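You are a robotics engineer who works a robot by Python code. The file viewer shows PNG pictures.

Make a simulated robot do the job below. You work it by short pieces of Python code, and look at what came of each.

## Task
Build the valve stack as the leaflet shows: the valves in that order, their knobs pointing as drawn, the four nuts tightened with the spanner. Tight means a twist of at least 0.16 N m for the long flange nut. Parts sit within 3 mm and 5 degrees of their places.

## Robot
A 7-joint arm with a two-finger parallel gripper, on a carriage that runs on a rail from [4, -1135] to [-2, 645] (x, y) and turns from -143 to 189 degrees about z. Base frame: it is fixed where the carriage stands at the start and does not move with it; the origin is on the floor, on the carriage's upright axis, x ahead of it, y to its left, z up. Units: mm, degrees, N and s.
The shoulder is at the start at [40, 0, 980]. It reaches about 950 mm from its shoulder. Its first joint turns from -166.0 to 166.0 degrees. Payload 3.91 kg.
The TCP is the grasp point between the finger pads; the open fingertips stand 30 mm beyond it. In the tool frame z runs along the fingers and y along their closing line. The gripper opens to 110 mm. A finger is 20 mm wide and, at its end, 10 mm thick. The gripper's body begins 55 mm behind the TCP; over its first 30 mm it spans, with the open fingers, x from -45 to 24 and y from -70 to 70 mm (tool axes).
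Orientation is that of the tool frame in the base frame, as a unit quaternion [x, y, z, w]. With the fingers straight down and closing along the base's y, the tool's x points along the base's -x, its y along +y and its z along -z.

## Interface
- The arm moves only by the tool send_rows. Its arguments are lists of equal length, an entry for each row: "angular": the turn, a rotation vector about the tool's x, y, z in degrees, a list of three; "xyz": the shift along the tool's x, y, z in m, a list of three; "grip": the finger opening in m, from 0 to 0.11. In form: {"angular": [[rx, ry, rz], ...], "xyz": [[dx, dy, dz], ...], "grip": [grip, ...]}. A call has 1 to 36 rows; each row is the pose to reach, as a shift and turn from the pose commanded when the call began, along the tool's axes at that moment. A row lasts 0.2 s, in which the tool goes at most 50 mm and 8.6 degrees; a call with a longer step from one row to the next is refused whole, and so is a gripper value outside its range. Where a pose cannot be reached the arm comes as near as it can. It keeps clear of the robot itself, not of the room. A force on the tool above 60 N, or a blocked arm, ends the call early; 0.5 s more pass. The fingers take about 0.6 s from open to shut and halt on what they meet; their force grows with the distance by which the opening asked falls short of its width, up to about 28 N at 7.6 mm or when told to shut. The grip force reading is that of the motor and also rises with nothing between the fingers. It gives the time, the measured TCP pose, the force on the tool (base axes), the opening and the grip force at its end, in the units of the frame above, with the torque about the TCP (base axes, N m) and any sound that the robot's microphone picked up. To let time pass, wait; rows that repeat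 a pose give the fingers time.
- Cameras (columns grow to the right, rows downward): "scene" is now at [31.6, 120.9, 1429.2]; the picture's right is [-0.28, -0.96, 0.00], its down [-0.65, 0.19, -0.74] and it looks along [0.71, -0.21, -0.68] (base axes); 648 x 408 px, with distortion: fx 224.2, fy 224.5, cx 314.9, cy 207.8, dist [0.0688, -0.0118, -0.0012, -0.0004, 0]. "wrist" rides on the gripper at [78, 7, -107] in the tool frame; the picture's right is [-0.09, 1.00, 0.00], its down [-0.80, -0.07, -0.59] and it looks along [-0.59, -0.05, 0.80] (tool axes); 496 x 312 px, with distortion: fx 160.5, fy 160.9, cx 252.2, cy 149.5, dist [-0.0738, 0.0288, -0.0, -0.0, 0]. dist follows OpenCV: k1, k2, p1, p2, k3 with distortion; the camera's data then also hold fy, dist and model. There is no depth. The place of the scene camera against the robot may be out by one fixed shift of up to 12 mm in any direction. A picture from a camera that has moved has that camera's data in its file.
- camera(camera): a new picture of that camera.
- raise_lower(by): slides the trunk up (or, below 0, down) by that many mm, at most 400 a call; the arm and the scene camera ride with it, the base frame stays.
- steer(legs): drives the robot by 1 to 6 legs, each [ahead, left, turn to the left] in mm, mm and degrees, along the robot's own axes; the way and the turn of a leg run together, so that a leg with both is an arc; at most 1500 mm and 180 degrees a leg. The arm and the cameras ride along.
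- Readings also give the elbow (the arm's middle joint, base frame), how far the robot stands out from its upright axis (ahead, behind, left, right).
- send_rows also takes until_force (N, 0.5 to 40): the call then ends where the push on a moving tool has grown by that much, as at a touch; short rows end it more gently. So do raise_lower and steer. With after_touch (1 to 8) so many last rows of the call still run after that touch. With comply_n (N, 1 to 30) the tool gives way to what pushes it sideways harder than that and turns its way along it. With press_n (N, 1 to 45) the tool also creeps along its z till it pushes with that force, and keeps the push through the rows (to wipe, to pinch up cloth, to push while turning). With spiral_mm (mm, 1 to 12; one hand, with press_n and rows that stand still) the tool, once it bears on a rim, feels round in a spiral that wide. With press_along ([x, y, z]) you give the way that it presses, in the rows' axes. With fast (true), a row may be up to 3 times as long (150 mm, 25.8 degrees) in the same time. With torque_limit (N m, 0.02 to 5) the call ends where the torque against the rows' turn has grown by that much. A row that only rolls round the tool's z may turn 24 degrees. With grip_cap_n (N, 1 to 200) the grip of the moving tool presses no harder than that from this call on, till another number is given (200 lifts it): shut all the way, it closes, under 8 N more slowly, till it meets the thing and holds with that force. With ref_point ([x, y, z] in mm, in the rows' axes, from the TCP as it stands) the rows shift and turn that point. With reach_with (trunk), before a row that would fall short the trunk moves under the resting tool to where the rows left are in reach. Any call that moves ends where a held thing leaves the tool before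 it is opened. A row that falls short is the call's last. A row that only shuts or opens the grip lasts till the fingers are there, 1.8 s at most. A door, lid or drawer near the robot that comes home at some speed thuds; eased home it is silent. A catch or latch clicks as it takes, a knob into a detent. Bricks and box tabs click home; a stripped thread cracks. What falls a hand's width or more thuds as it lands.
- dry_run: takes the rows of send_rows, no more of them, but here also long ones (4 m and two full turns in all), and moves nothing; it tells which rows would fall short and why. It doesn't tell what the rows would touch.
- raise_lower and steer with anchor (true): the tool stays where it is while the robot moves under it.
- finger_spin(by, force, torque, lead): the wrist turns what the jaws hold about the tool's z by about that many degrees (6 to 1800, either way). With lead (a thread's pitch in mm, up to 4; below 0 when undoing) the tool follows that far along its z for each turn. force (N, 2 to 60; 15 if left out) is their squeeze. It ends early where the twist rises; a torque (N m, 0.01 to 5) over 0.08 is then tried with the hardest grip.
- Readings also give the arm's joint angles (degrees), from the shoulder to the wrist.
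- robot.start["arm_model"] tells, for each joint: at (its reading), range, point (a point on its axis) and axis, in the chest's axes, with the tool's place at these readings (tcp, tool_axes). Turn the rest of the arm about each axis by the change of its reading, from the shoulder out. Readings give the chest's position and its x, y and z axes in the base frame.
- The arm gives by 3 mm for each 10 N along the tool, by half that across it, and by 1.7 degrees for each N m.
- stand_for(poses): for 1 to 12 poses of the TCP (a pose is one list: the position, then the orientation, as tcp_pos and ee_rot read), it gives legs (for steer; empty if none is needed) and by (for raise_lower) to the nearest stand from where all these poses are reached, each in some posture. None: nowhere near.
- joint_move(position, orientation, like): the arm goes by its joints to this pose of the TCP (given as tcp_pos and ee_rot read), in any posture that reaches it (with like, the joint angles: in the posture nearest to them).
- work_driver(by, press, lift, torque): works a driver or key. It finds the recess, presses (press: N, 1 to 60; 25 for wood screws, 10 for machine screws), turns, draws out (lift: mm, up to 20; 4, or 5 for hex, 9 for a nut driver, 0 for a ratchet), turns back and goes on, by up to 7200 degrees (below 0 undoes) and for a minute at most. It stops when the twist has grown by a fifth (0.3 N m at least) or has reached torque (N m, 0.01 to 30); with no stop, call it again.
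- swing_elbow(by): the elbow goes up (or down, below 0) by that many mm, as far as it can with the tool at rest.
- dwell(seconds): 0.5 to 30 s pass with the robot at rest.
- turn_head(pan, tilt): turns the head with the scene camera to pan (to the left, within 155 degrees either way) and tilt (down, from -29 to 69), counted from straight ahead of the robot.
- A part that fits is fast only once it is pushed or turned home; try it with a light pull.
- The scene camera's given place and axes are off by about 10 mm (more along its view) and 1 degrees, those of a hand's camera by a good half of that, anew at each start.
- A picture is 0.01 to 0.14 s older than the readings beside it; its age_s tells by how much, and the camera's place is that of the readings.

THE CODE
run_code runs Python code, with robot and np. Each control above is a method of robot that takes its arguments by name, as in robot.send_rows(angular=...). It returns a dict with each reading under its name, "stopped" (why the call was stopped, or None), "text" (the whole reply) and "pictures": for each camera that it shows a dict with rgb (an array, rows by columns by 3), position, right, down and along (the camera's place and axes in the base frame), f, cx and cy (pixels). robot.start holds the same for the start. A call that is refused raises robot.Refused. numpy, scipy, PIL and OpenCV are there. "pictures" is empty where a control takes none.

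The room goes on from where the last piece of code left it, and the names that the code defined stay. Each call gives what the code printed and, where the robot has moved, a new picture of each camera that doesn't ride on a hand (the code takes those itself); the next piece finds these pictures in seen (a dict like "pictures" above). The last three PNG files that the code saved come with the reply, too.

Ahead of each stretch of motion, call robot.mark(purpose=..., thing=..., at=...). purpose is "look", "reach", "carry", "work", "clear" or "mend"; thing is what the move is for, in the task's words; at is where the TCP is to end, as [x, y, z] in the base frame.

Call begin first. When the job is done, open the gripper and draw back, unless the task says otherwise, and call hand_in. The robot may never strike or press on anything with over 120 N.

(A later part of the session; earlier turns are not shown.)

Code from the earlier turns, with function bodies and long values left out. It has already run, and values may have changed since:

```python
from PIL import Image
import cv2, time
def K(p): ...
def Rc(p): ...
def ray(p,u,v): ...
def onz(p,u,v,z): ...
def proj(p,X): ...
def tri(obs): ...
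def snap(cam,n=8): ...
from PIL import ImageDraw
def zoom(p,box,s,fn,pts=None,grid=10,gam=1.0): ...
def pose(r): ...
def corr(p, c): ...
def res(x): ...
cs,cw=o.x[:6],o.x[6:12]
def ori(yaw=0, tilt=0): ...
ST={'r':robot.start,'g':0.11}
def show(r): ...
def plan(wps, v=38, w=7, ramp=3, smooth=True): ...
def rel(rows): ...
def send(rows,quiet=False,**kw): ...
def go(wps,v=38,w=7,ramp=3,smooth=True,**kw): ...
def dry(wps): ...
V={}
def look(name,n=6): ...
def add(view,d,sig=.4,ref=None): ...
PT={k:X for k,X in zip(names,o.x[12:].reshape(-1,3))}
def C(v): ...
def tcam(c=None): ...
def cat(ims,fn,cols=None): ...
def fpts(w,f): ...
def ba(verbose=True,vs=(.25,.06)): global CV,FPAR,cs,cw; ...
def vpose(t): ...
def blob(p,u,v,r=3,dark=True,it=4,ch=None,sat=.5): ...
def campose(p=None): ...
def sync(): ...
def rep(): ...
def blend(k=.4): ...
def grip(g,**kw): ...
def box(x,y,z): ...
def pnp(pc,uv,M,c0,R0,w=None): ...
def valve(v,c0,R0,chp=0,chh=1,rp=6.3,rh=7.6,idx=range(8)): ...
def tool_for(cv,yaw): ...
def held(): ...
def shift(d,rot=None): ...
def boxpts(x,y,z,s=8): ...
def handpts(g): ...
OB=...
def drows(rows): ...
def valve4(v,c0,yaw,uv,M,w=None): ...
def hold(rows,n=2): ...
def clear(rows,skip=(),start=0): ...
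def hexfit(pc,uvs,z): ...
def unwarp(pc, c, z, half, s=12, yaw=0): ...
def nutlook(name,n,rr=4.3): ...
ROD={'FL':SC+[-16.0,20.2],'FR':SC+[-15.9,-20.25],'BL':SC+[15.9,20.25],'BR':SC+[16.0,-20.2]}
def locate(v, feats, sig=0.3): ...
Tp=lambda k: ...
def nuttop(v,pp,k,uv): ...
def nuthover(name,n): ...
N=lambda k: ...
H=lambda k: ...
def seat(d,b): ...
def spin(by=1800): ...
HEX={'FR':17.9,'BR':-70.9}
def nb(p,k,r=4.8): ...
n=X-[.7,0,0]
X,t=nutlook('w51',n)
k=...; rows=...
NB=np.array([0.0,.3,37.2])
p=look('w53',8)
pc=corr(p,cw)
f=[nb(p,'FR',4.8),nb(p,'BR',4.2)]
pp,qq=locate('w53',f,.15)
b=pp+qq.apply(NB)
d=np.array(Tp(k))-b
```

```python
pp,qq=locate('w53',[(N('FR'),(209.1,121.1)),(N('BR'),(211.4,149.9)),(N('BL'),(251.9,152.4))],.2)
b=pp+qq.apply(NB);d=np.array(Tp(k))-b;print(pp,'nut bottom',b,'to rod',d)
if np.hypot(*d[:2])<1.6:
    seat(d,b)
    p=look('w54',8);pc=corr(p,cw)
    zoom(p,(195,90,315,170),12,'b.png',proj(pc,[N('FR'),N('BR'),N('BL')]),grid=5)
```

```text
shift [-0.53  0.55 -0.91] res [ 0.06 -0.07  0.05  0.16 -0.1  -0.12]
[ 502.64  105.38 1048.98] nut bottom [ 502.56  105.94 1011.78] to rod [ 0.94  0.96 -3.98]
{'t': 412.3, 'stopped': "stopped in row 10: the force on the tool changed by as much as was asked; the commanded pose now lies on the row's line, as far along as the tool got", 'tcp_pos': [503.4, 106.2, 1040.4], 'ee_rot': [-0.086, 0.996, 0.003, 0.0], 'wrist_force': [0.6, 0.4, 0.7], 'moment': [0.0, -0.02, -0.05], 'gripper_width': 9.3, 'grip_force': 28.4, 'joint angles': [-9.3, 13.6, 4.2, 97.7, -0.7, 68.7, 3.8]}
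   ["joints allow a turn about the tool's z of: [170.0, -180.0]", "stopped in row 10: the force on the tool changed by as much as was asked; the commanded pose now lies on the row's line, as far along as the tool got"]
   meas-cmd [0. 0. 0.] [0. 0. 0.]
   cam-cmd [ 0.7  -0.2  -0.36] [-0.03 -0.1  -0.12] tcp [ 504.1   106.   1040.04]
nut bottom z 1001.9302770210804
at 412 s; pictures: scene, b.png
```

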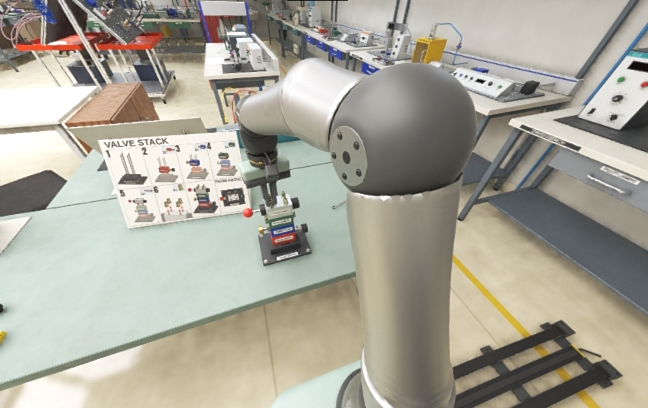

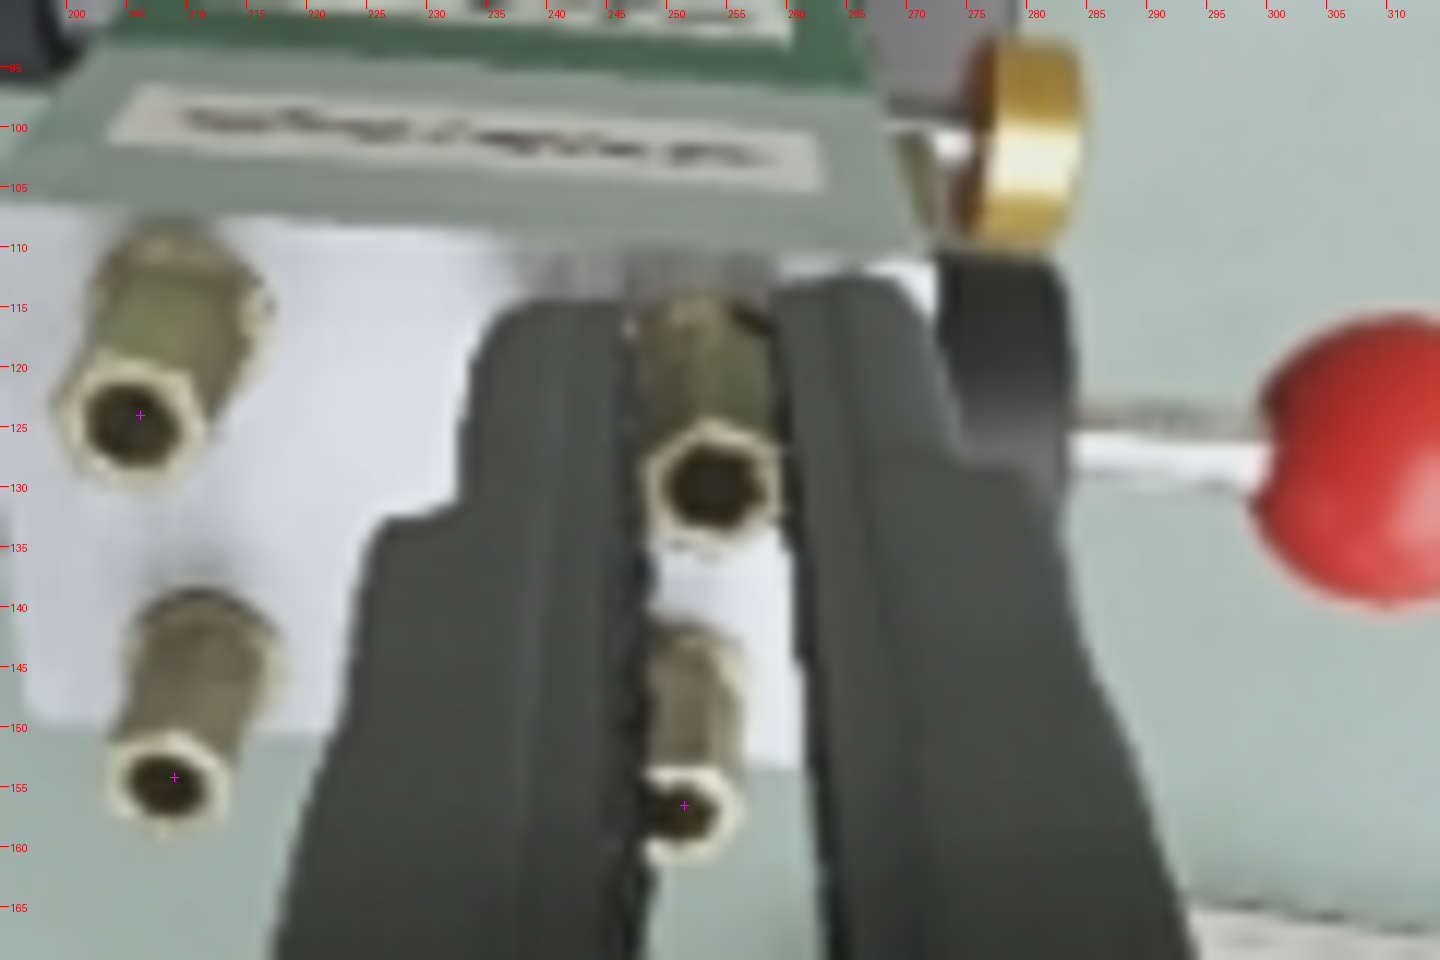

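```python
robot.mark(purpose='work',thing='fourth nut',at=[503.5,107,1036])
r=spin()
if not r['stopped']: r=spin(720)
p=look('w55',8);pc=corr(p,cw)
zoom(p,(180,60,330,175),9,'b.png',proj(pc,[N(k) for k in ROD]),grid=5)
cat([zoom(V['w2'],(100,88,170,148),11,None),zoom(V['w18'],(150,0,200,60),11,None)],'a.png')
```

```text
{'t': 474.6, 'stopped': None, 'tcp_pos': [503.2, 107.2, 1037.4], 'ee_rot': [0.94, 0.34, 0.001, 0.002], 'wrist_force': [0.1, 0.5, -0.5], 'moment': [0.06, 0.0, -0.04], 'gripper_width': 17.0, 'grip_force': 0.1, 'joint angles': [-24.0, 14.0, -13.1, 97.8, 3.2, 68.5, 150.5]}
   ['mean force: [-0.21, 0.16, -0.44]', 'fingers rolled: 1230.0', 'strokes: 8']
[ 503.68  106.91 1037.4 ] [   0.11   -0.08 -140.38]
{'t': 501.3, 'stopped': 'the twist at the wrist rose to the torque asked for', 'tcp_pos': [504.4, 107.6, 1036.7], 'ee_rot': [-0.244, 0.97, -0.001, 0.005], 'wrist_force': [0.1, -0.1, -0.2], 'moment': [-0.02, -0.05, 0.04], 'gripper_width': 16.6, 'grip_force': 0.1, 'joint angles': [-6.4, 13.8, 7.8, 98.1, -2.1, 67.8, -13.4]}
   ['mean force: [-0.07, -0.1, -0.05]', 'fingers rolled: 184.0', 'strokes: 4', 'stopped: the twist at the wrist rose to the torque asked for']
[ 504.71  107.89 1036.86] [-0.24 -0.44 28.12]
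at 501 s; pictures: scene, b.png, a.png
```

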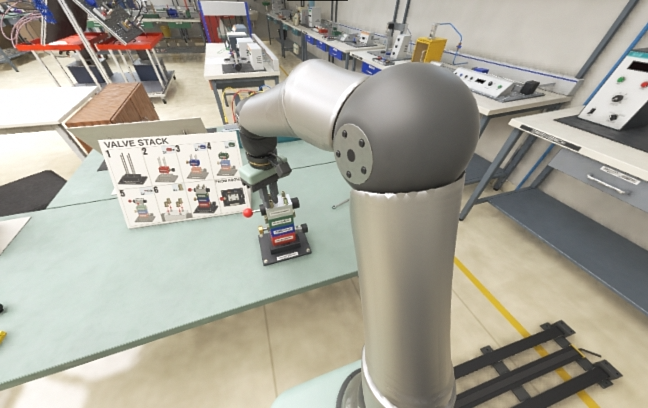

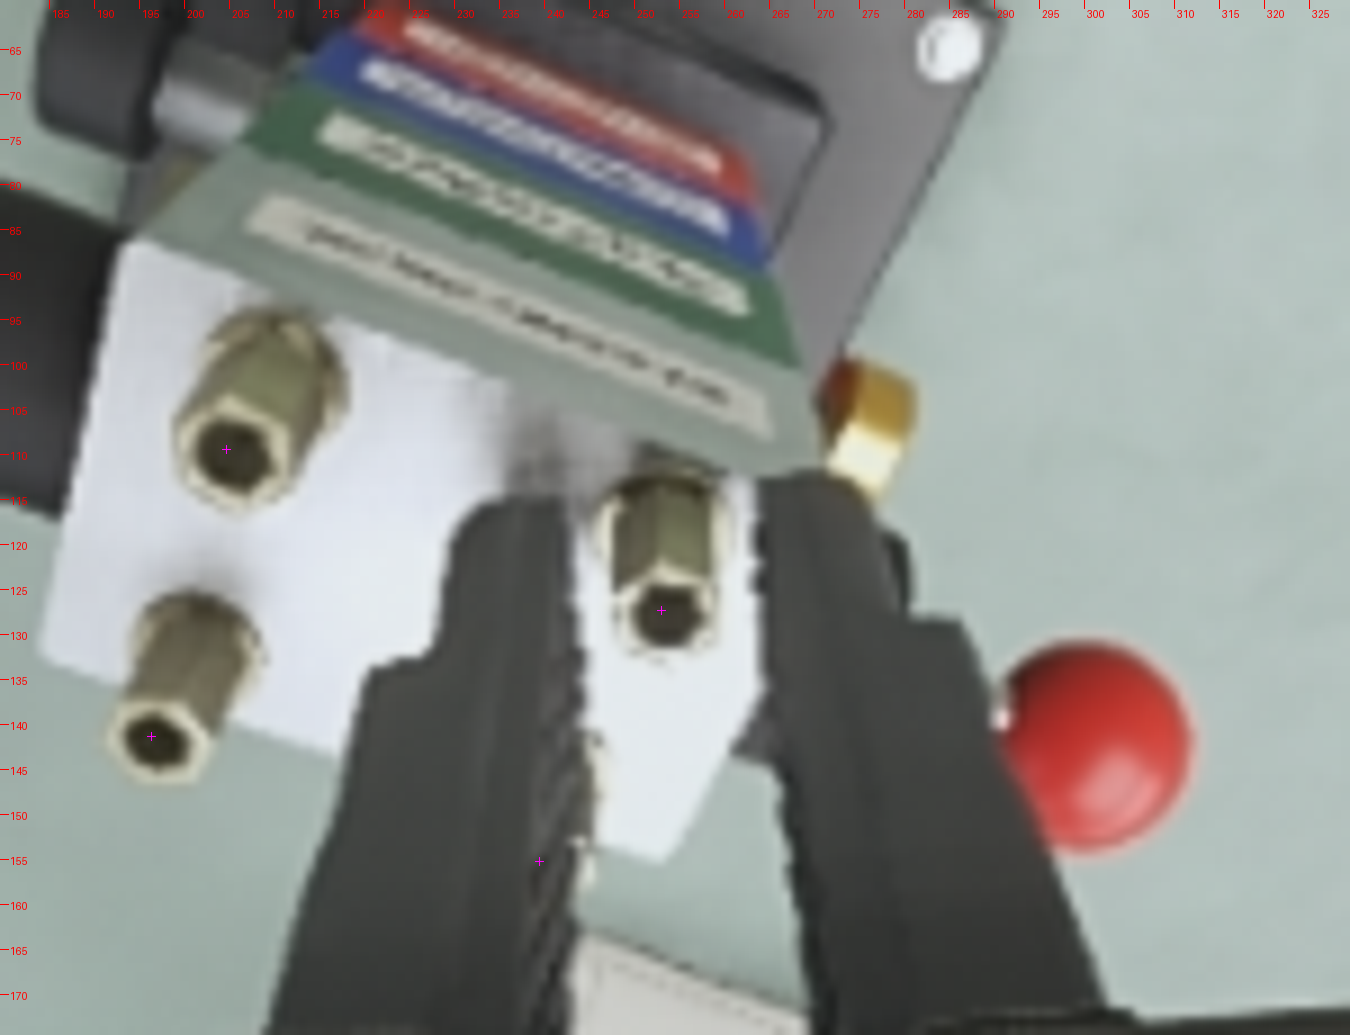

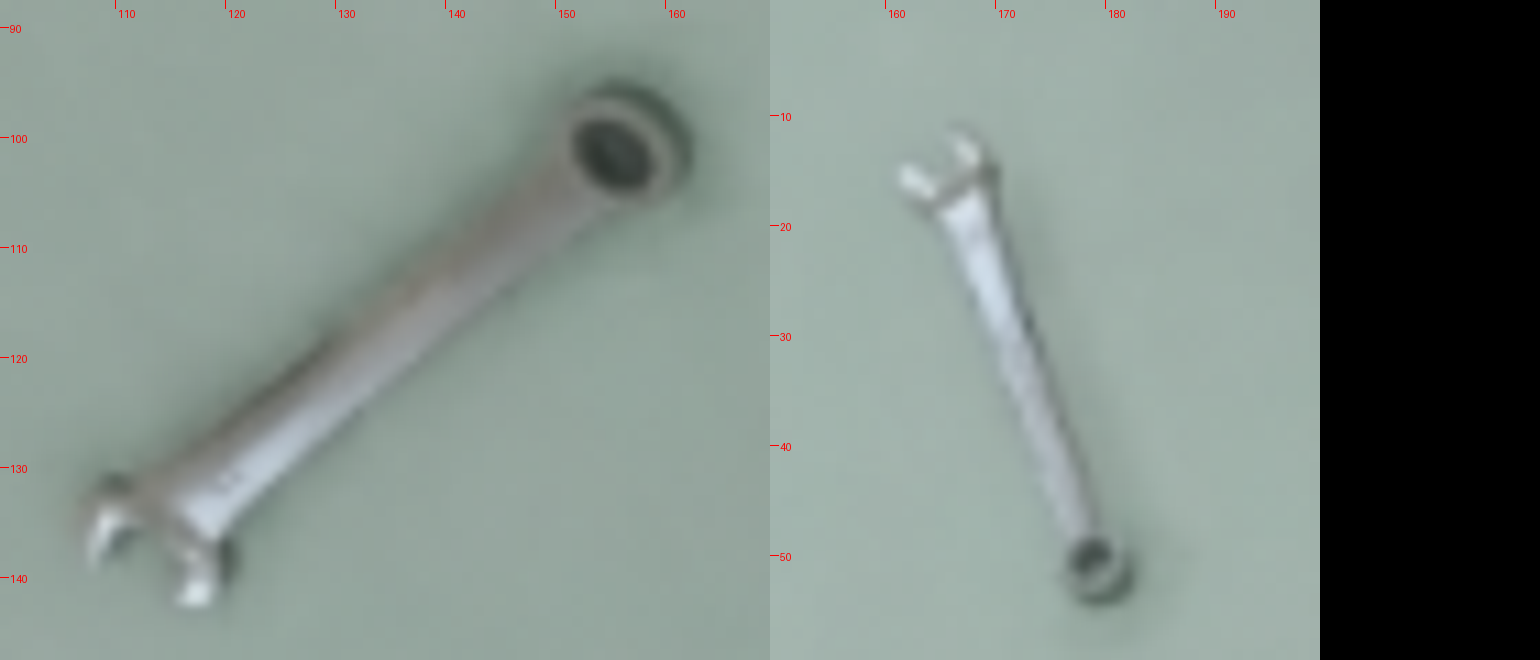

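```python
HEX['FL']=28.1
print('ring top',tri([(C('w2'),155.3,101.7),(C('w18'),178.9,50.3),(C('s0'),333.5,206.3)]))
print('jaw root',tri([(C('w2'),114.8,135.0),(C('w18'),166.2,17.0)]))
ring=tri([(C('w2'),155.3,101.7),(C('w18'),178.9,50.3),(C('s0'),333.5,206.3)])[0]
jaw=onz(C('w2'),114.8,135.0,803.5);d=jaw-ring;asp=np.degrees(np.arctan2(d[1],d[0]));print(jaw,asp,np.hypot(*d[:2]))
us=np.array([np.cos(np.radians(asp)),np.sin(np.radians(asp)),0]);gs=ring+46*us;gs[2]=831
robot.mark(purpose='clear',thing='fourth nut',at=[504,107,1062])
rows=plan([(ST['p']+[0,0,25],ori(27),.02),((560,10,1072),ori(-8),.028),((640,-150,985),ori(-52),.03),((gs[0],gs[1],860),ori(asp),.03)],v=36,w=7.5,ramp=4)
assert clear(rows,start=3)>=7
robot.mark(purpose='reach',thing='spanner',at=gs.tolist())
send(rows);rep()
p=look('w56',12);pc=corr(p,cw)
zoom(p,(200,20,310,180),6,'b.png',proj(pc,[ring,jaw]))
u0,v0=proj(pc,ring)[0].astype(int);zoom(p,(u0-18,v0-18,u0+18,v0+18),26,'a.png',grid=5)
```

```text
ring top (array([ 643.17, -145.7 ,  805.8 ]), [0.89, 0.18, 1.04])
jaw root (array([ 676.95, -246.88,  809.83]), [0.94, 0.94])
[ 679.46 -255.44  803.5 ] -71.70388124109846 115.5822678416869
19 rows {'rods': (20, 3), 'stack': (38, 3), 'table': (30, 18), 'cap': (42, 3), 'ball': (50, 3)}
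{'t': 505.6, 'stopped': None, 'tcp_pos': [657.4, -189.9, 859.7], 'ee_rot': [0.584, 0.812, 0.0, -0.001], 'wrist_force': [0.2, 2.0, 0.7], 'moment': [-0.01, -0.03, 0.01], 'gripper_width': 29.3, 'grip_force': 0.0, 'joint angles': [9.3, 49.7, -14.1, 69.3, 12.1, 62.6, 47.3]}
   ["joints allow a turn about the tool's z of: [140.0, -250.0]"]
   meas-cmd [-0.21 -0.52 -0.3 ] [0.07 0.09 0.26]
   cam-cmd [-0.22 -0.88 -1.13] [0.09 0.04 0.1 ] tcp [ 657.39 -190.25  858.87]
at 506 s; pictures: scene, b.png, a.png
```

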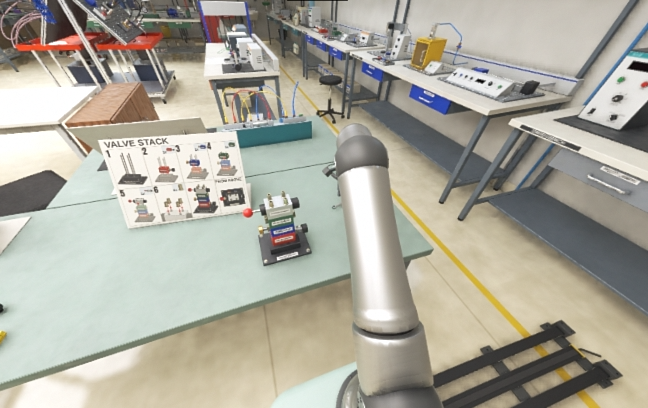

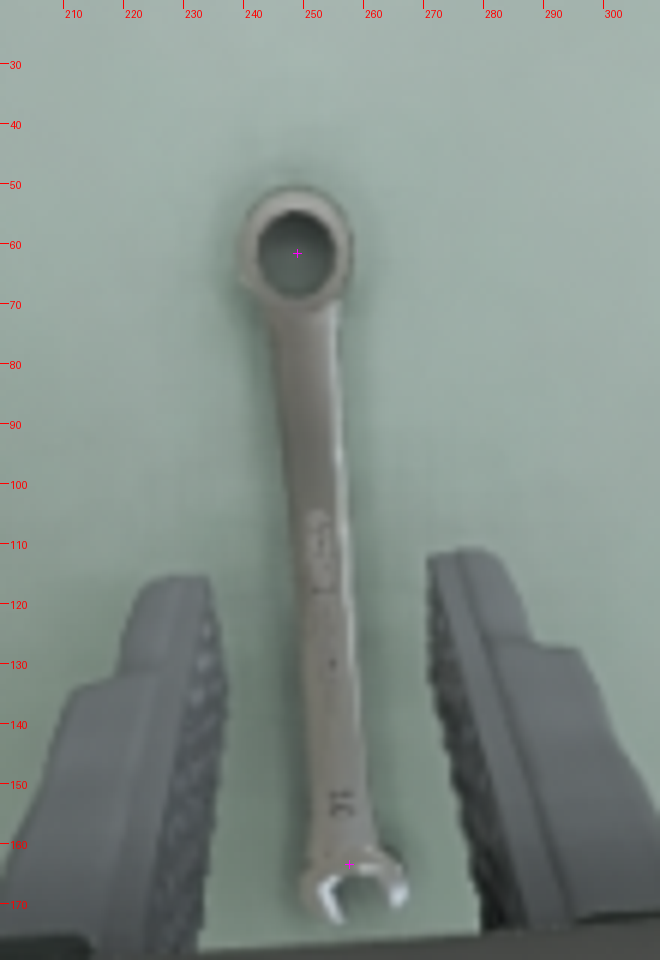

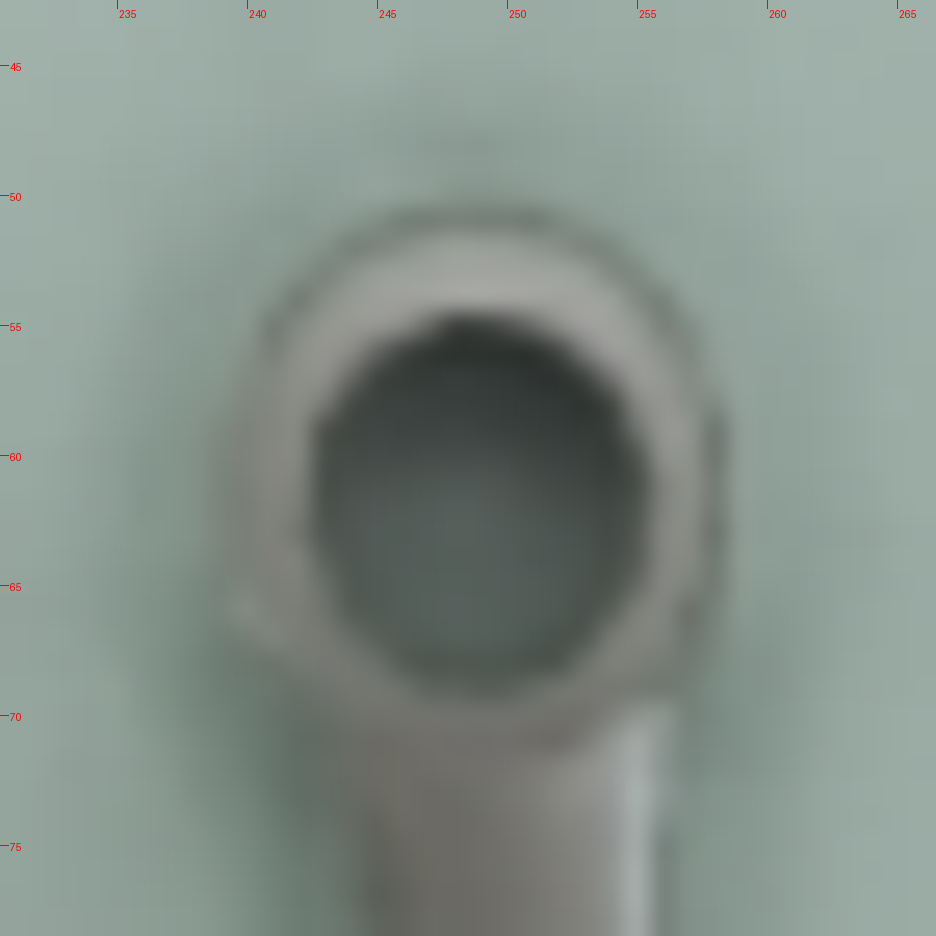

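```python
p=look('w56',40);pc=corr(p,cw)
def edgeprof(pc,c,z,r0,r1,n=180):
    g=pc['rgb'].astype(np.float32).mean(2);a=np.arange(n)*2*np.pi/n;rs=np.linspace(r0,r1,60)
    P=np.array([c[0]+np.outer(np.cos(a),rs),c[1]+np.outer(np.sin(a),rs),z+0*np.outer(a,rs)]).reshape(3,-1).T
    uv=proj(pc,P).astype(np.float32).reshape(n,60,2);I=cv2.remap(g,uv[...,0],uv[...,1],cv2.INTER_LANCZOS4)
    dI=np.clip(np.gradient(cv2.GaussianBlur(I,(9,1),2),axis=1),0,None)**2
    return a,(dI*rs).sum(1)/dI.sum(1)
c=onz(pc,248.9,61.8,806)
for i in range(3):
    a,rr=edgeprof(pc,c,806,4.3,6.9);z=(rr*np.exp(1j*a)).mean()*2;c=c+[z.real,z.imag,0]
print(c,rr.mean(),[(k,round(abs((rr*np.exp(1j*k*a)).mean())*2,3)) for k in range(2,26)])
print('12th phase',np.degrees(np.angle((rr*np.exp(12j*a)).mean()))/12)
im1=unwarp(pc,c,806,12,36,yaw=asp+180)
j=onz(pc,258.5,166,804);im2=unwarp(pc,j,804,18,24,yaw=asp+180);print(j)
cat([im1,im2],'a.png')
unwarp(pc,(c+j)/2,804,75,8,yaw=asp+180).save('b.png')
```

```text
[ 643.13 -145.99  806.  ] 5.583244013721887 [(2, np.float64(0.014)), (3, np.float64(0.034)), (4, np.float64(0.028)), (5, np.float64(0.015)), (6, np.float64(0.024)), (7, np.float64(0.017)), (8, np.float64(0.007)), (9, np.float64(0.012)), (10, np.float64(0.023)), (11, np.float64(0.006)), (12, np.float64(0.051)), (13, np.float64(0.015)), (14, np.float64(0.007)), (15, np.float64(0.013)), (16, np.float64(0.01)), (17, np.float64(0.006)), (18, np.float64(0.012)), (19, np.float64(0.006)), (20, np.float64(0.002)), (21, np.float64(0.01)), (22, np.float64(0.003)), (23, np.float64(0.005)), (24, np.float64(0.003)), (25, np.float64(0.002))]
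12th phase -9.184131027808307
[ 681.18 -258.63  804.  ]
at 506 s; pictures: a.png, b.png
```

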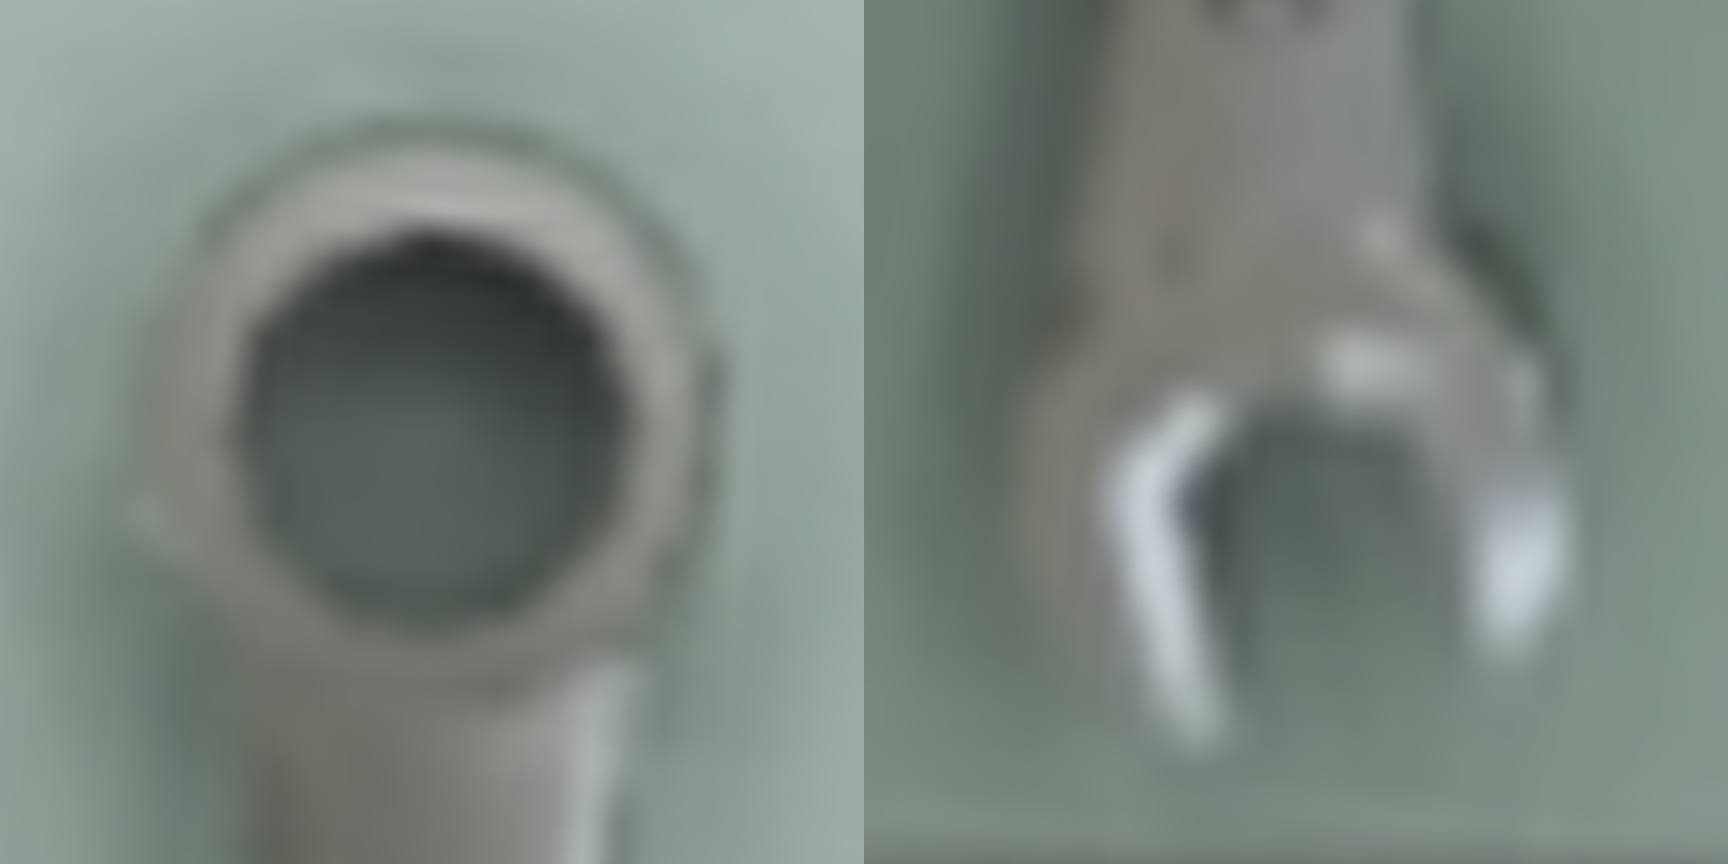

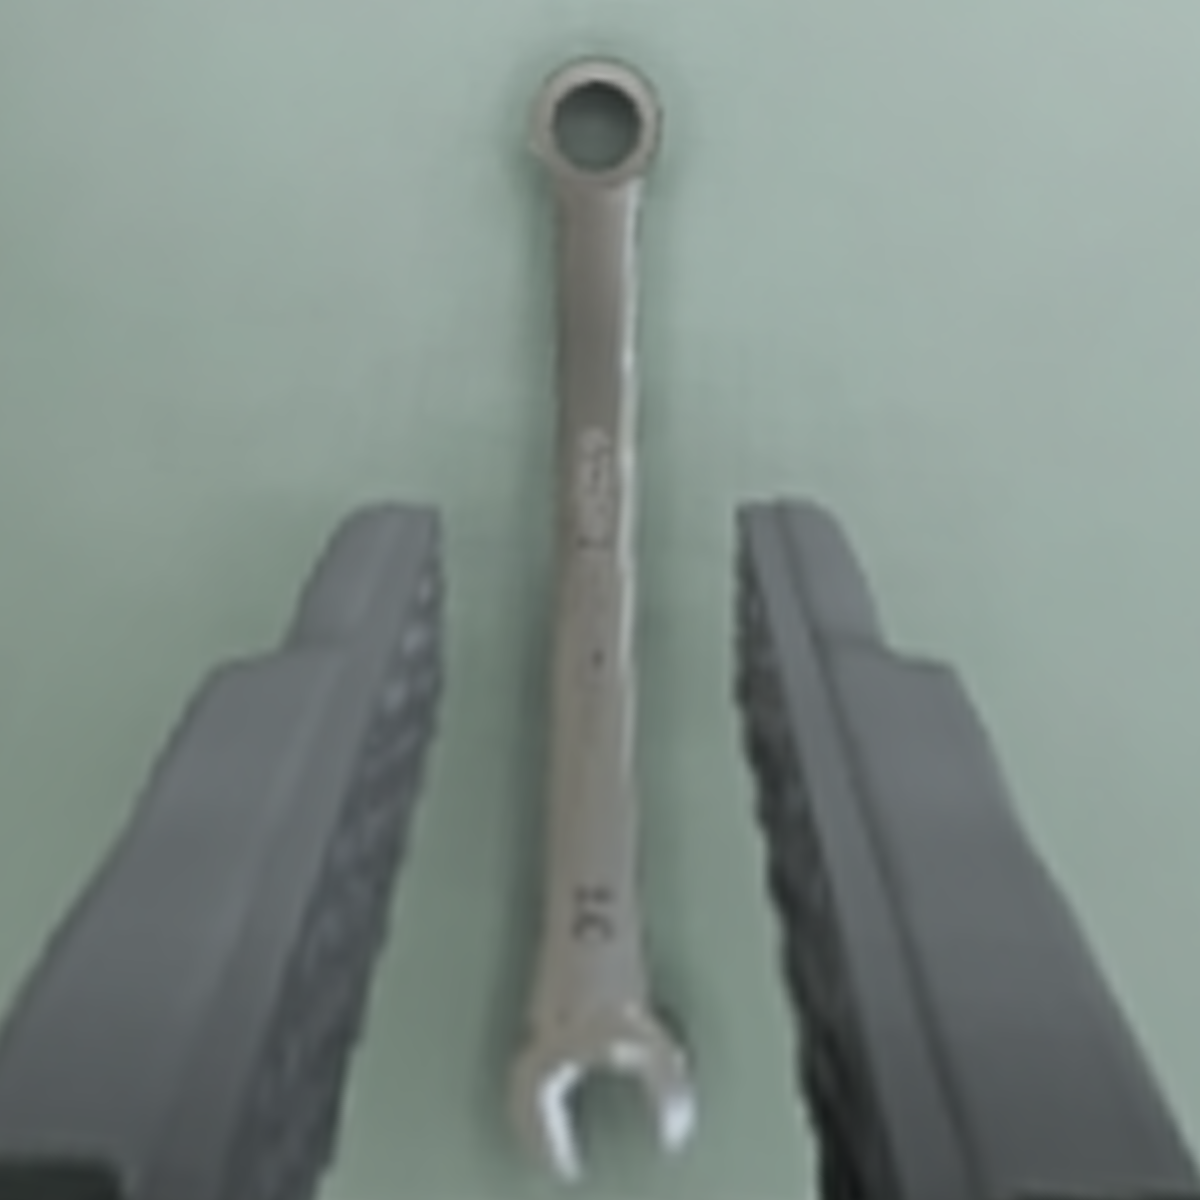

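```python
ringc=c.copy()
sa,sb=onz(pc,250.0,80,804),onz(pc,255.6,145,804);d=sb-sa;print(np.degrees(np.arctan2(d[1],d[0])))
asp=-71.9;us=np.array([np.cos(np.radians(asp)),np.sin(np.radians(asp)),0]);gs=ringc+78*us;gs[2]=830
blend(.4)
robot.mark(purpose='reach',thing='spanner',at=gs.tolist())
rows=plan([((ST['p']+[gs[0],gs[1],858])/2,ori(asp+90),.026),((gs[0],gs[1],843),ori(asp+180),.024)],v=10,w=8.3,ramp=2)
assert clear(rows)>=8
drows(rows)
send(rows);rep()
p=look('w57',16);pc=corr(p,cw)
zoom(p,(205,20,305,180),6,'b.png',proj(pc,[ringc+t*us-[0,0,2] for t in(0,40,60,78,100,123.6)]))
unwarp(pc,ringc+122*us,804,18,26,yaw=asp).save('a.png')
```

```text
-71.79638223801771
24 rows {'table': (13, 23)}
every row is in reach
{'t': 510.7, 'stopped': None, 'tcp_pos': [667.3, -221.2, 844.1], 'ee_rot': [0.81, -0.586, -0.001, 0.0], 'wrist_force': [-0.3, 0.1, -0.2], 'moment': [0.02, 0.01, 0.0], 'gripper_width': 24.6, 'grip_force': 0.1, 'joint angles': [31.2, 55.3, 23.4, 63.6, -21.2, 65.3, -116.4]}
   ["joints allow a turn about the tool's z of: [320.0, -70.0]"]
   meas-cmd [-0.06 -1.07  1.1 ] [0.07 0.09 0.13]
   cam-cmd [0.1  0.4  0.32] [-0.04  0.26  0.21] tcp [ 667.46 -219.73  843.32]
at 511 s; pictures: scene, b.png, a.png
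```

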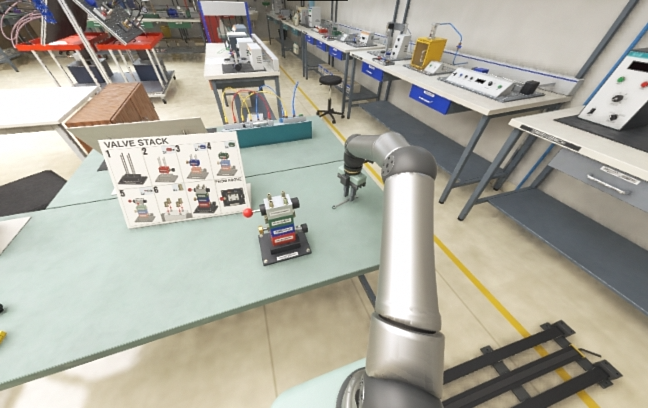

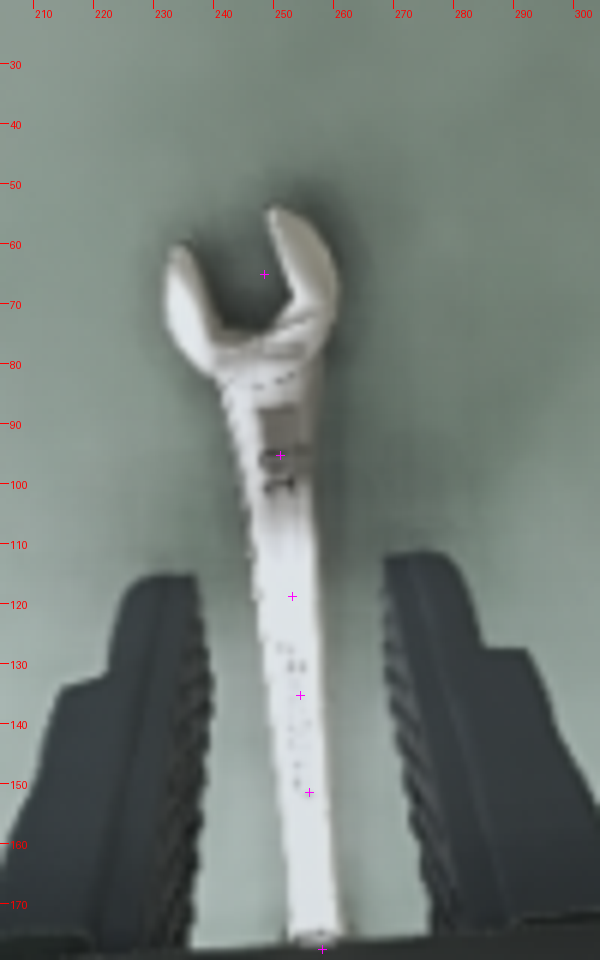

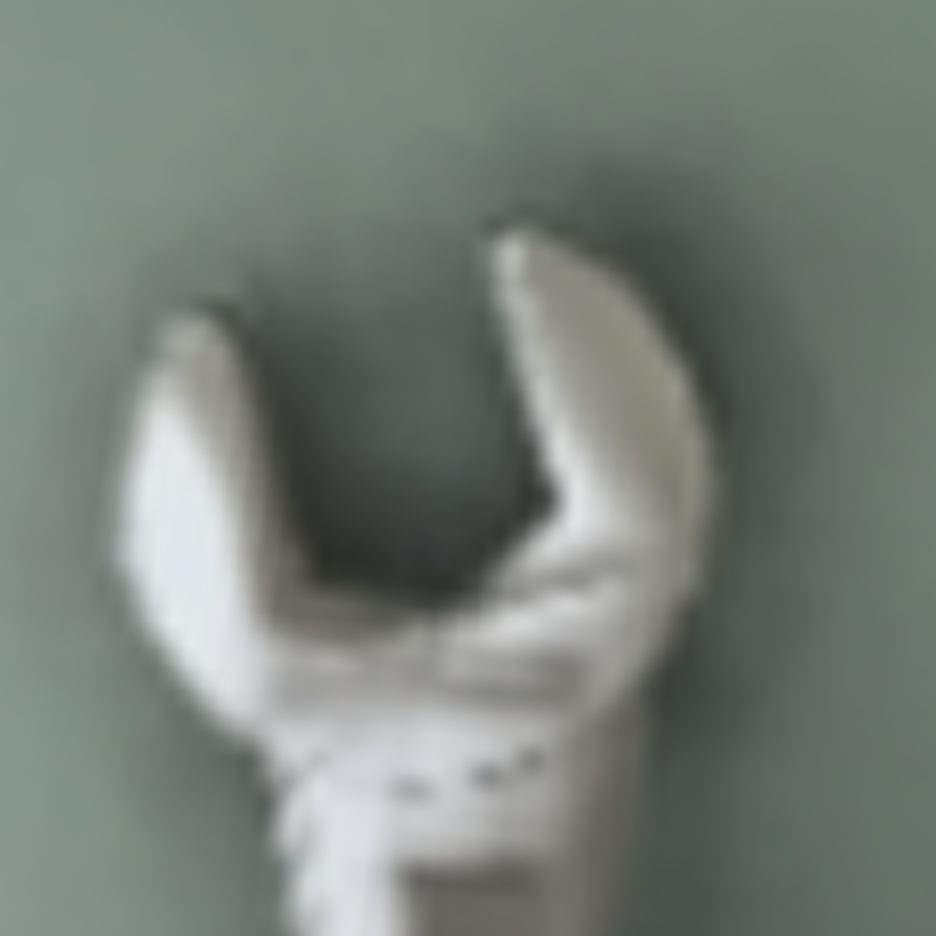

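```python
blend(.4)
go([shift([0,0,-17],[0,-.1,-.1])],v=3,ramp=1,until_force=2.5);rep()
r=ST['r']
if r['stopped']:
    p1,_=campose();ST['p']=(ST['p']+p1)/2
    ZSP=ST['p'][2]
    send([(ST['p']+[0,0,.5],ST['R'],0.0)]);rep()
    p=look('w58',16);pc=corr(p,cw)
    zoom(p,(205,20,305,180),6,'b.png')
```

```text
{'t': 512.8, 'stopped': "stopped in row 7: the force on the tool changed by as much as was asked; the commanded pose now lies on the row's line, as far along as the tool got", 'tcp_pos': [668.3, -221.0, 829.9], 'ee_rot': [0.81, -0.587, -0.001, 0.001], 'wrist_force': [0.3, 0.2, 0.5], 'moment': [0.0, -0.02, 0.0], 'gripper_width': 24.6, 'grip_force': 0.0, 'joint angles': [31.0, 56.4, 23.1, 63.5, -21.4, 64.1, -116.2]}
   ["joints allow a turn about the tool's z of: [320.0, -70.0]", "stopped in row 7: the force on the tool changed by as much as was asked; the commanded pose now lies on the row's line, as far along as the tool got"]
   meas-cmd [0. 0. 0.] [0. 0. 0.]
   cam-cmd [ 1.77  0.07 -0.13] [ 0.05 -0.07 -0.05] tcp [ 670.07 -220.93  829.77]
{'t': 513.7, 'stopped': None, 'tcp_pos': [669.0, -220.9, 831.3], 'ee_rot': [0.81, -0.587, -0.001, 0.001], 'wrist_force': [-0.1, 0.5, 0.3], 'moment': [0.0, 0.01, 0.02], 'gripper_width': 11.4, 'grip_force': 28.2, 'joint angles': [31.0, 56.4, 23.1, 63.5, -21.4, 64.2, -116.2]}
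   ["joints allow a turn about the tool's z of: [320.0, -70.0]"]
   meas-cmd [-0.19  0.06  0.97] [0. 0. 0.]
   cam-cmd [-0.2   0.33 -0.08] [0.02 0.05 0.07] tcp [ 668.99 -220.63  830.26]
at 514 s; pictures: scene, b.png
```

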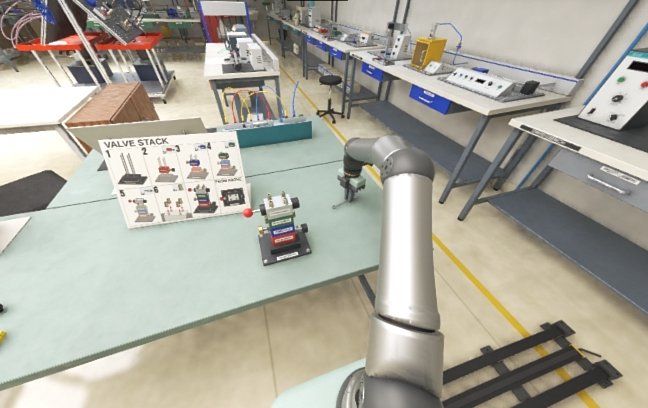

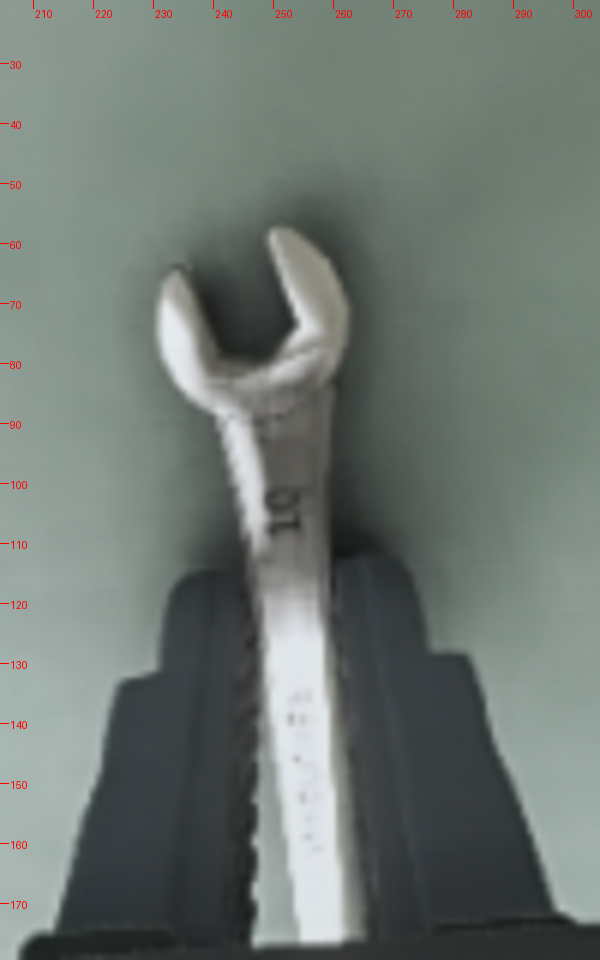

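```python
SPHOME=(campose()[0].copy(),campose()[1])
robot.mark(purpose='carry',thing='spanner',at=[473,140,1036])
go([shift([0,0,25])],v=8,ramp=2);rep()
p=look('w59',16)
def tunwarp(p,c,z,half,s,fn=None,marks=()):
    q=tcam();q['rgb']=p['rgb']
    g=(np.arange(int(2*half*s))+.5)/s-half;a,b=np.meshgrid(g,g)
    # up = +x tool, right = +y tool (as seen from above)
    uv=proj(q,np.c_[c[0]-b.ravel(),c[1]+a.ravel(),z+0*a.ravel()]).astype(np.float32).reshape(*a.shape,2)
    im=Image.fromarray(cv2.remap(p['rgb'],uv[...,0],uv[...,1],cv2.INTER_CUBIC));d=ImageDraw.Draw(im)
    for t in range(int(c[0]-half)+1,int(c[0]+half)+1):
        Y=(c[0]+half-t)*s;d.line([0,Y,12 if t%5==0 else 5,Y],fill='red')
        if t%5==0:d.text((14,Y-5),str(t),fill='red')
    for t in range(int(c[1]-half)+1,int(c[1]+half)+1):
        X=(t-c[1]+half)*s;d.line([X,0,X,12 if t%5==0 else 5],fill='red')
        if t%5==0:d.text((X-4,14),str(t),fill='red')
    for poly in marks:
        d.line([((y-c[1]+half)*s,(c[0]+half-x)*s) for x,y in poly],fill='magenta')
    if fn:im.save(fn)
    return im
cat([tunwarp(V['w58'],(45,0),26,15,28),tunwarp(p,(45,0),26,15,28)],'a.png')
```

```text
{'t': 515.1, 'stopped': None, 'tcp_pos': [667.9, -219.4, 855.6], 'ee_rot': [0.81, -0.587, -0.001, 0.001], 'wrist_force': [-0.1, -0.2, -1.5], 'moment': [-0.04, -0.05, 0.01], 'gripper_width': 11.3, 'grip_force': 27.9, 'joint angles': [31.1, 54.6, 23.5, 62.9, -20.9, 66.5, -116.4]}
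   ["joints allow a turn about the tool's z of: [320.0, -70.0]"]
   meas-cmd [-1.29  1.56  0.27] [0. 0. 0.]
   cam-cmd [-1.78  1.43 -0.25] [ 0.06 -0.03  0.02] tcp [ 667.41 -219.53  855.09]
at 515 s; pictures: scene, a.png
```

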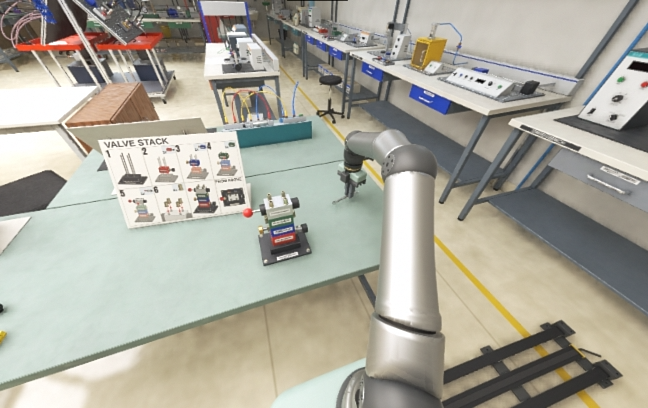

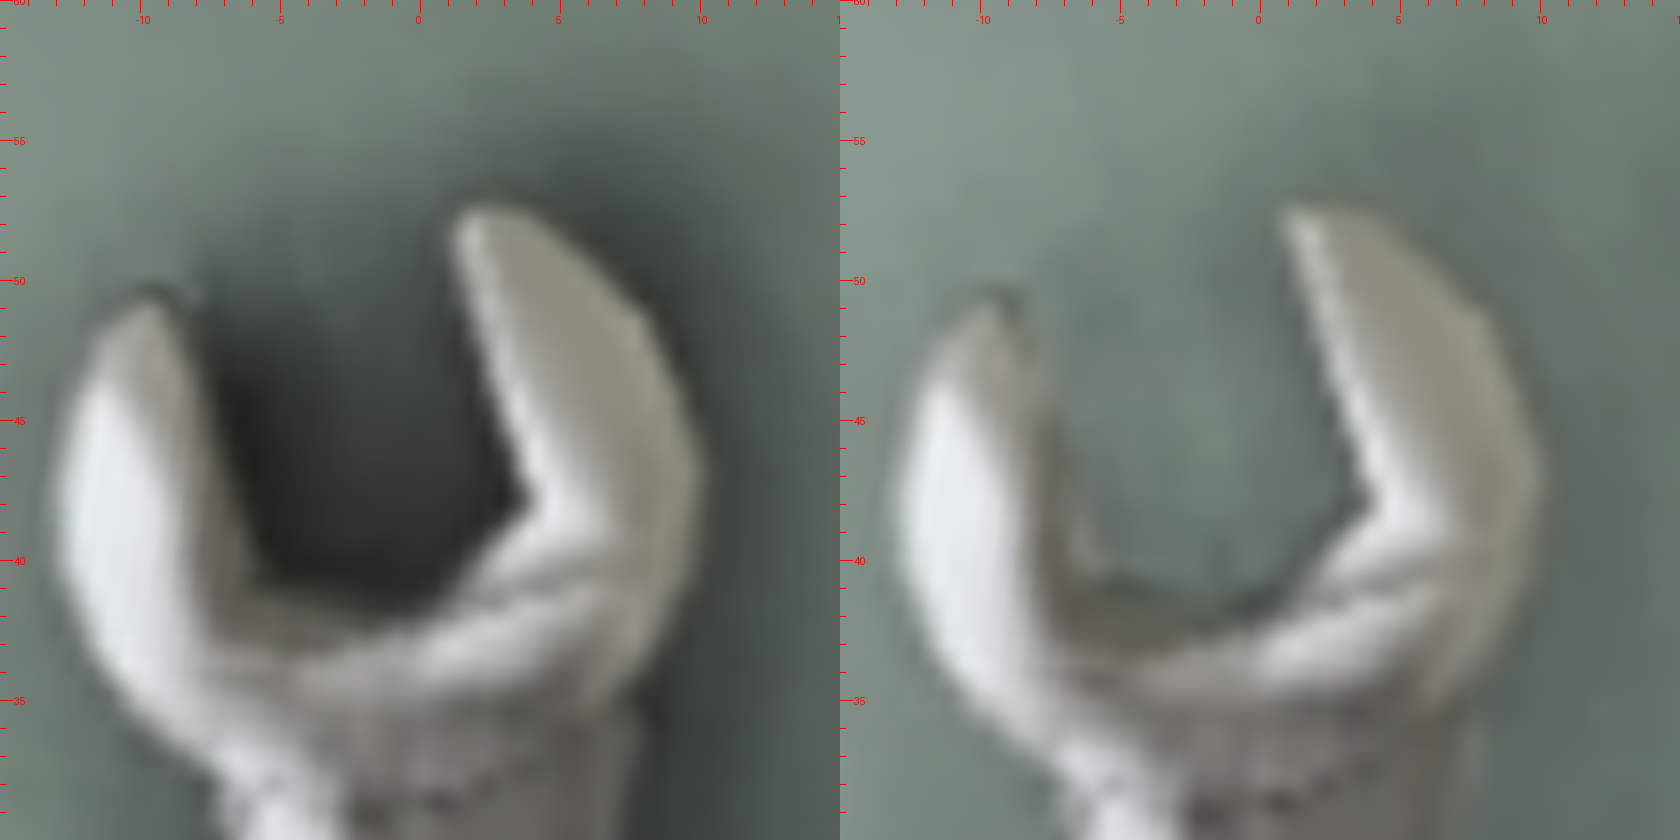

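```python
J=np.array([44.2,-1.85,28.0]);DJ=16.5;UJ=np.array([np.cos(np.radians(DJ)),-np.sin(np.radians(DJ)),0])
ZJ=1009.5
def sp_pose(k,yaw,back=0,up=0):
    q=ori(yaw);return np.array([*ROD[k],ZJ+up])-q.apply(J+back*UJ),q
_hp=handpts
def handpts(g): return np.vstack([_hp(g),boxpts((-87,35),(-8,8),(24,31),4),boxpts((35,52),(-13,10),(25,31),4)])
k='FL';yaw=HEX[k]-DJ+120
P,q=sp_pose(k,yaw,17)
robot.mark(purpose='carry',thing='spanner',at=P.tolist())
blend(.35)
rows=plan([((640,-170,1000),ori(110),None),((560,-20,1075),ori(118),None),((P[0]+8,P[1]-12,1072),ori(yaw-1),None),(P+[0,0,12],q,None),(P,q,None)],v=30,w=6,ramp=5)
print(clear(rows));drows(rows)
```

```text
24 rows {'rods': (1, 22), 'stack': (6, 23), 'table': (29, 0), 'plug': (54, 23), 'cap': (10, 23), 'ball': (20, 23)}
1
every row is in reach
at 515 s; pictures: scene
```

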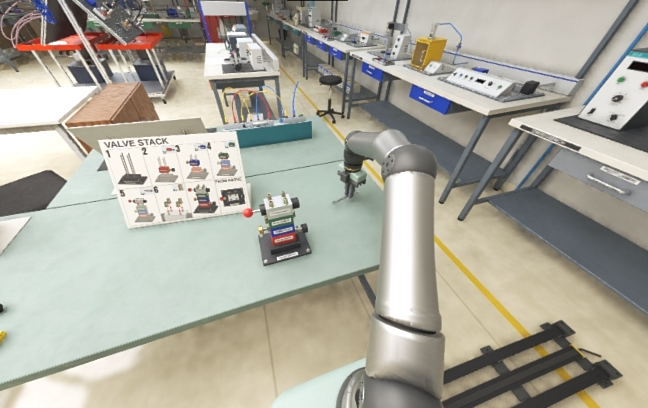

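```python
del OB['rods']
for kk,xy in ROD.items():OB['n'+kk]=((xy[0]-5.5,xy[0]+5.5),(xy[1]-5.5,xy[1]+5.5),(995,1018))
P,q=sp_pose(k,yaw,20)
rows=plan([((640,-170,1000),ori(110),None),((560,-20,1075),ori(118),None),((P[0]+5,P[1]-8,1072),ori(yaw-1),None),(P+[0,0,12],q,None),(P,q,None)],v=30,w=6,ramp=6)
assert clear(rows)>=4
send(rows);rep()
def nutjaw(name,k,guess=None,fn='a.png',z=None):
    # nut top centre and hexagon direction in the tool frame
    p=look(name,12);pc=corr(p,cw);pp,qq=campose(p)
    zt=pp[2]-1017.2 if z is None else z
    t0=qq.inv().apply(np.array(N(k))-pp) if guess is None else np.array([*guess,zt])
    q=tcam();q['rgb']=p['rgb']
    h=blob(p,*proj(q,t0)[0],r=5.6,it=12);o,d=ray(q,*h);t=o+d*(zt-o[2])/d[2]
    a=np.radians(np.arange(0,360,2));zs=[]
    for r_ in(4.9,5.2,5.5):
        uv=proj(q,t+np.c_[r_*np.cos(a),r_*np.sin(a),0*a]).astype(np.float32)
        g=cv2.remap(p['rgb'].astype(np.float32).mean(2),uv[None,:,0],uv[None,:,1],cv2.INTER_CUBIC)[0];zs.append((g*np.exp(6j*a)).mean())
    e=t-J;print('nut in tool',t,'along %.2f lateral(+y) %.2f'%(e[:2]@UJ[:2],e[:2]@np.array([-UJ[1],UJ[0]])),'hex dir in tool',[(round(np.degrees(np.angle(z_))/6,1),round(abs(z_),1)) for z_ in zs],'want',-DJ)
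    hexp=[(t[0]+5.77*np.cos(b),t[1]+5.77*np.sin(b)) for b in np.radians(-DJ+60*np.arange(7))]
    cx=(t[0]+48)/2
    tunwarp(p,(cx,-3),zt,19,26,fn,[hexp])
    return t,e[:2]@UJ[:2],e[:2]@np.array([-UJ[1],UJ[0]])
t,al,lat=nutjaw('w60',k)
zoom(V['w60'],(170,0,330,180),6,'b.png')
```

```text
25 rows {'stack': (6, 24), 'table': (28, 0), 'plug': (54, 24), 'cap': (11, 24), 'ball': (21, 24), 'nFL': (4, 24), 'nFR': (25, 19), 'nBL': (30, 19), 'nBR': (25, 18)}
{'t': 520.4, 'stopped': None, 'tcp_pos': [454.5, 151.4, 1037.5], 'ee_rot': [0.912, -0.411, 0.002, -0.002], 'wrist_force': [-0.4, 0.3, -1.0], 'moment': [0.01, -0.03, 0.01], 'gripper_width': 11.4, 'grip_force': 28.0, 'joint angles': [16.1, 11.1, 40.9, 104.7, -7.9, 66.9, -104.1]}
   ["joints allow a turn about the tool's z of: [280.0, -120.0]"]
   meas-cmd [-1.29  2.11  0.  ] [ 0.12 -0.3  -0.12]
   cam-cmd [-1.01  2.08 -0.11] [ 0.07 -0.23 -0.08] tcp [ 454.78  151.37 1037.39]
nut in tool [65.85 -8.24 20.19] along 22.57 lateral(+y) 0.03 hex dir in tool [(np.float64(-14.6), np.float64(3.3)), (np.float64(-19.3), np.float64(4.6)), (np.float64(-19.3), np.float64(5.9))] want -16.5
at 520 s; pictures: scene, a.png, b.png
```

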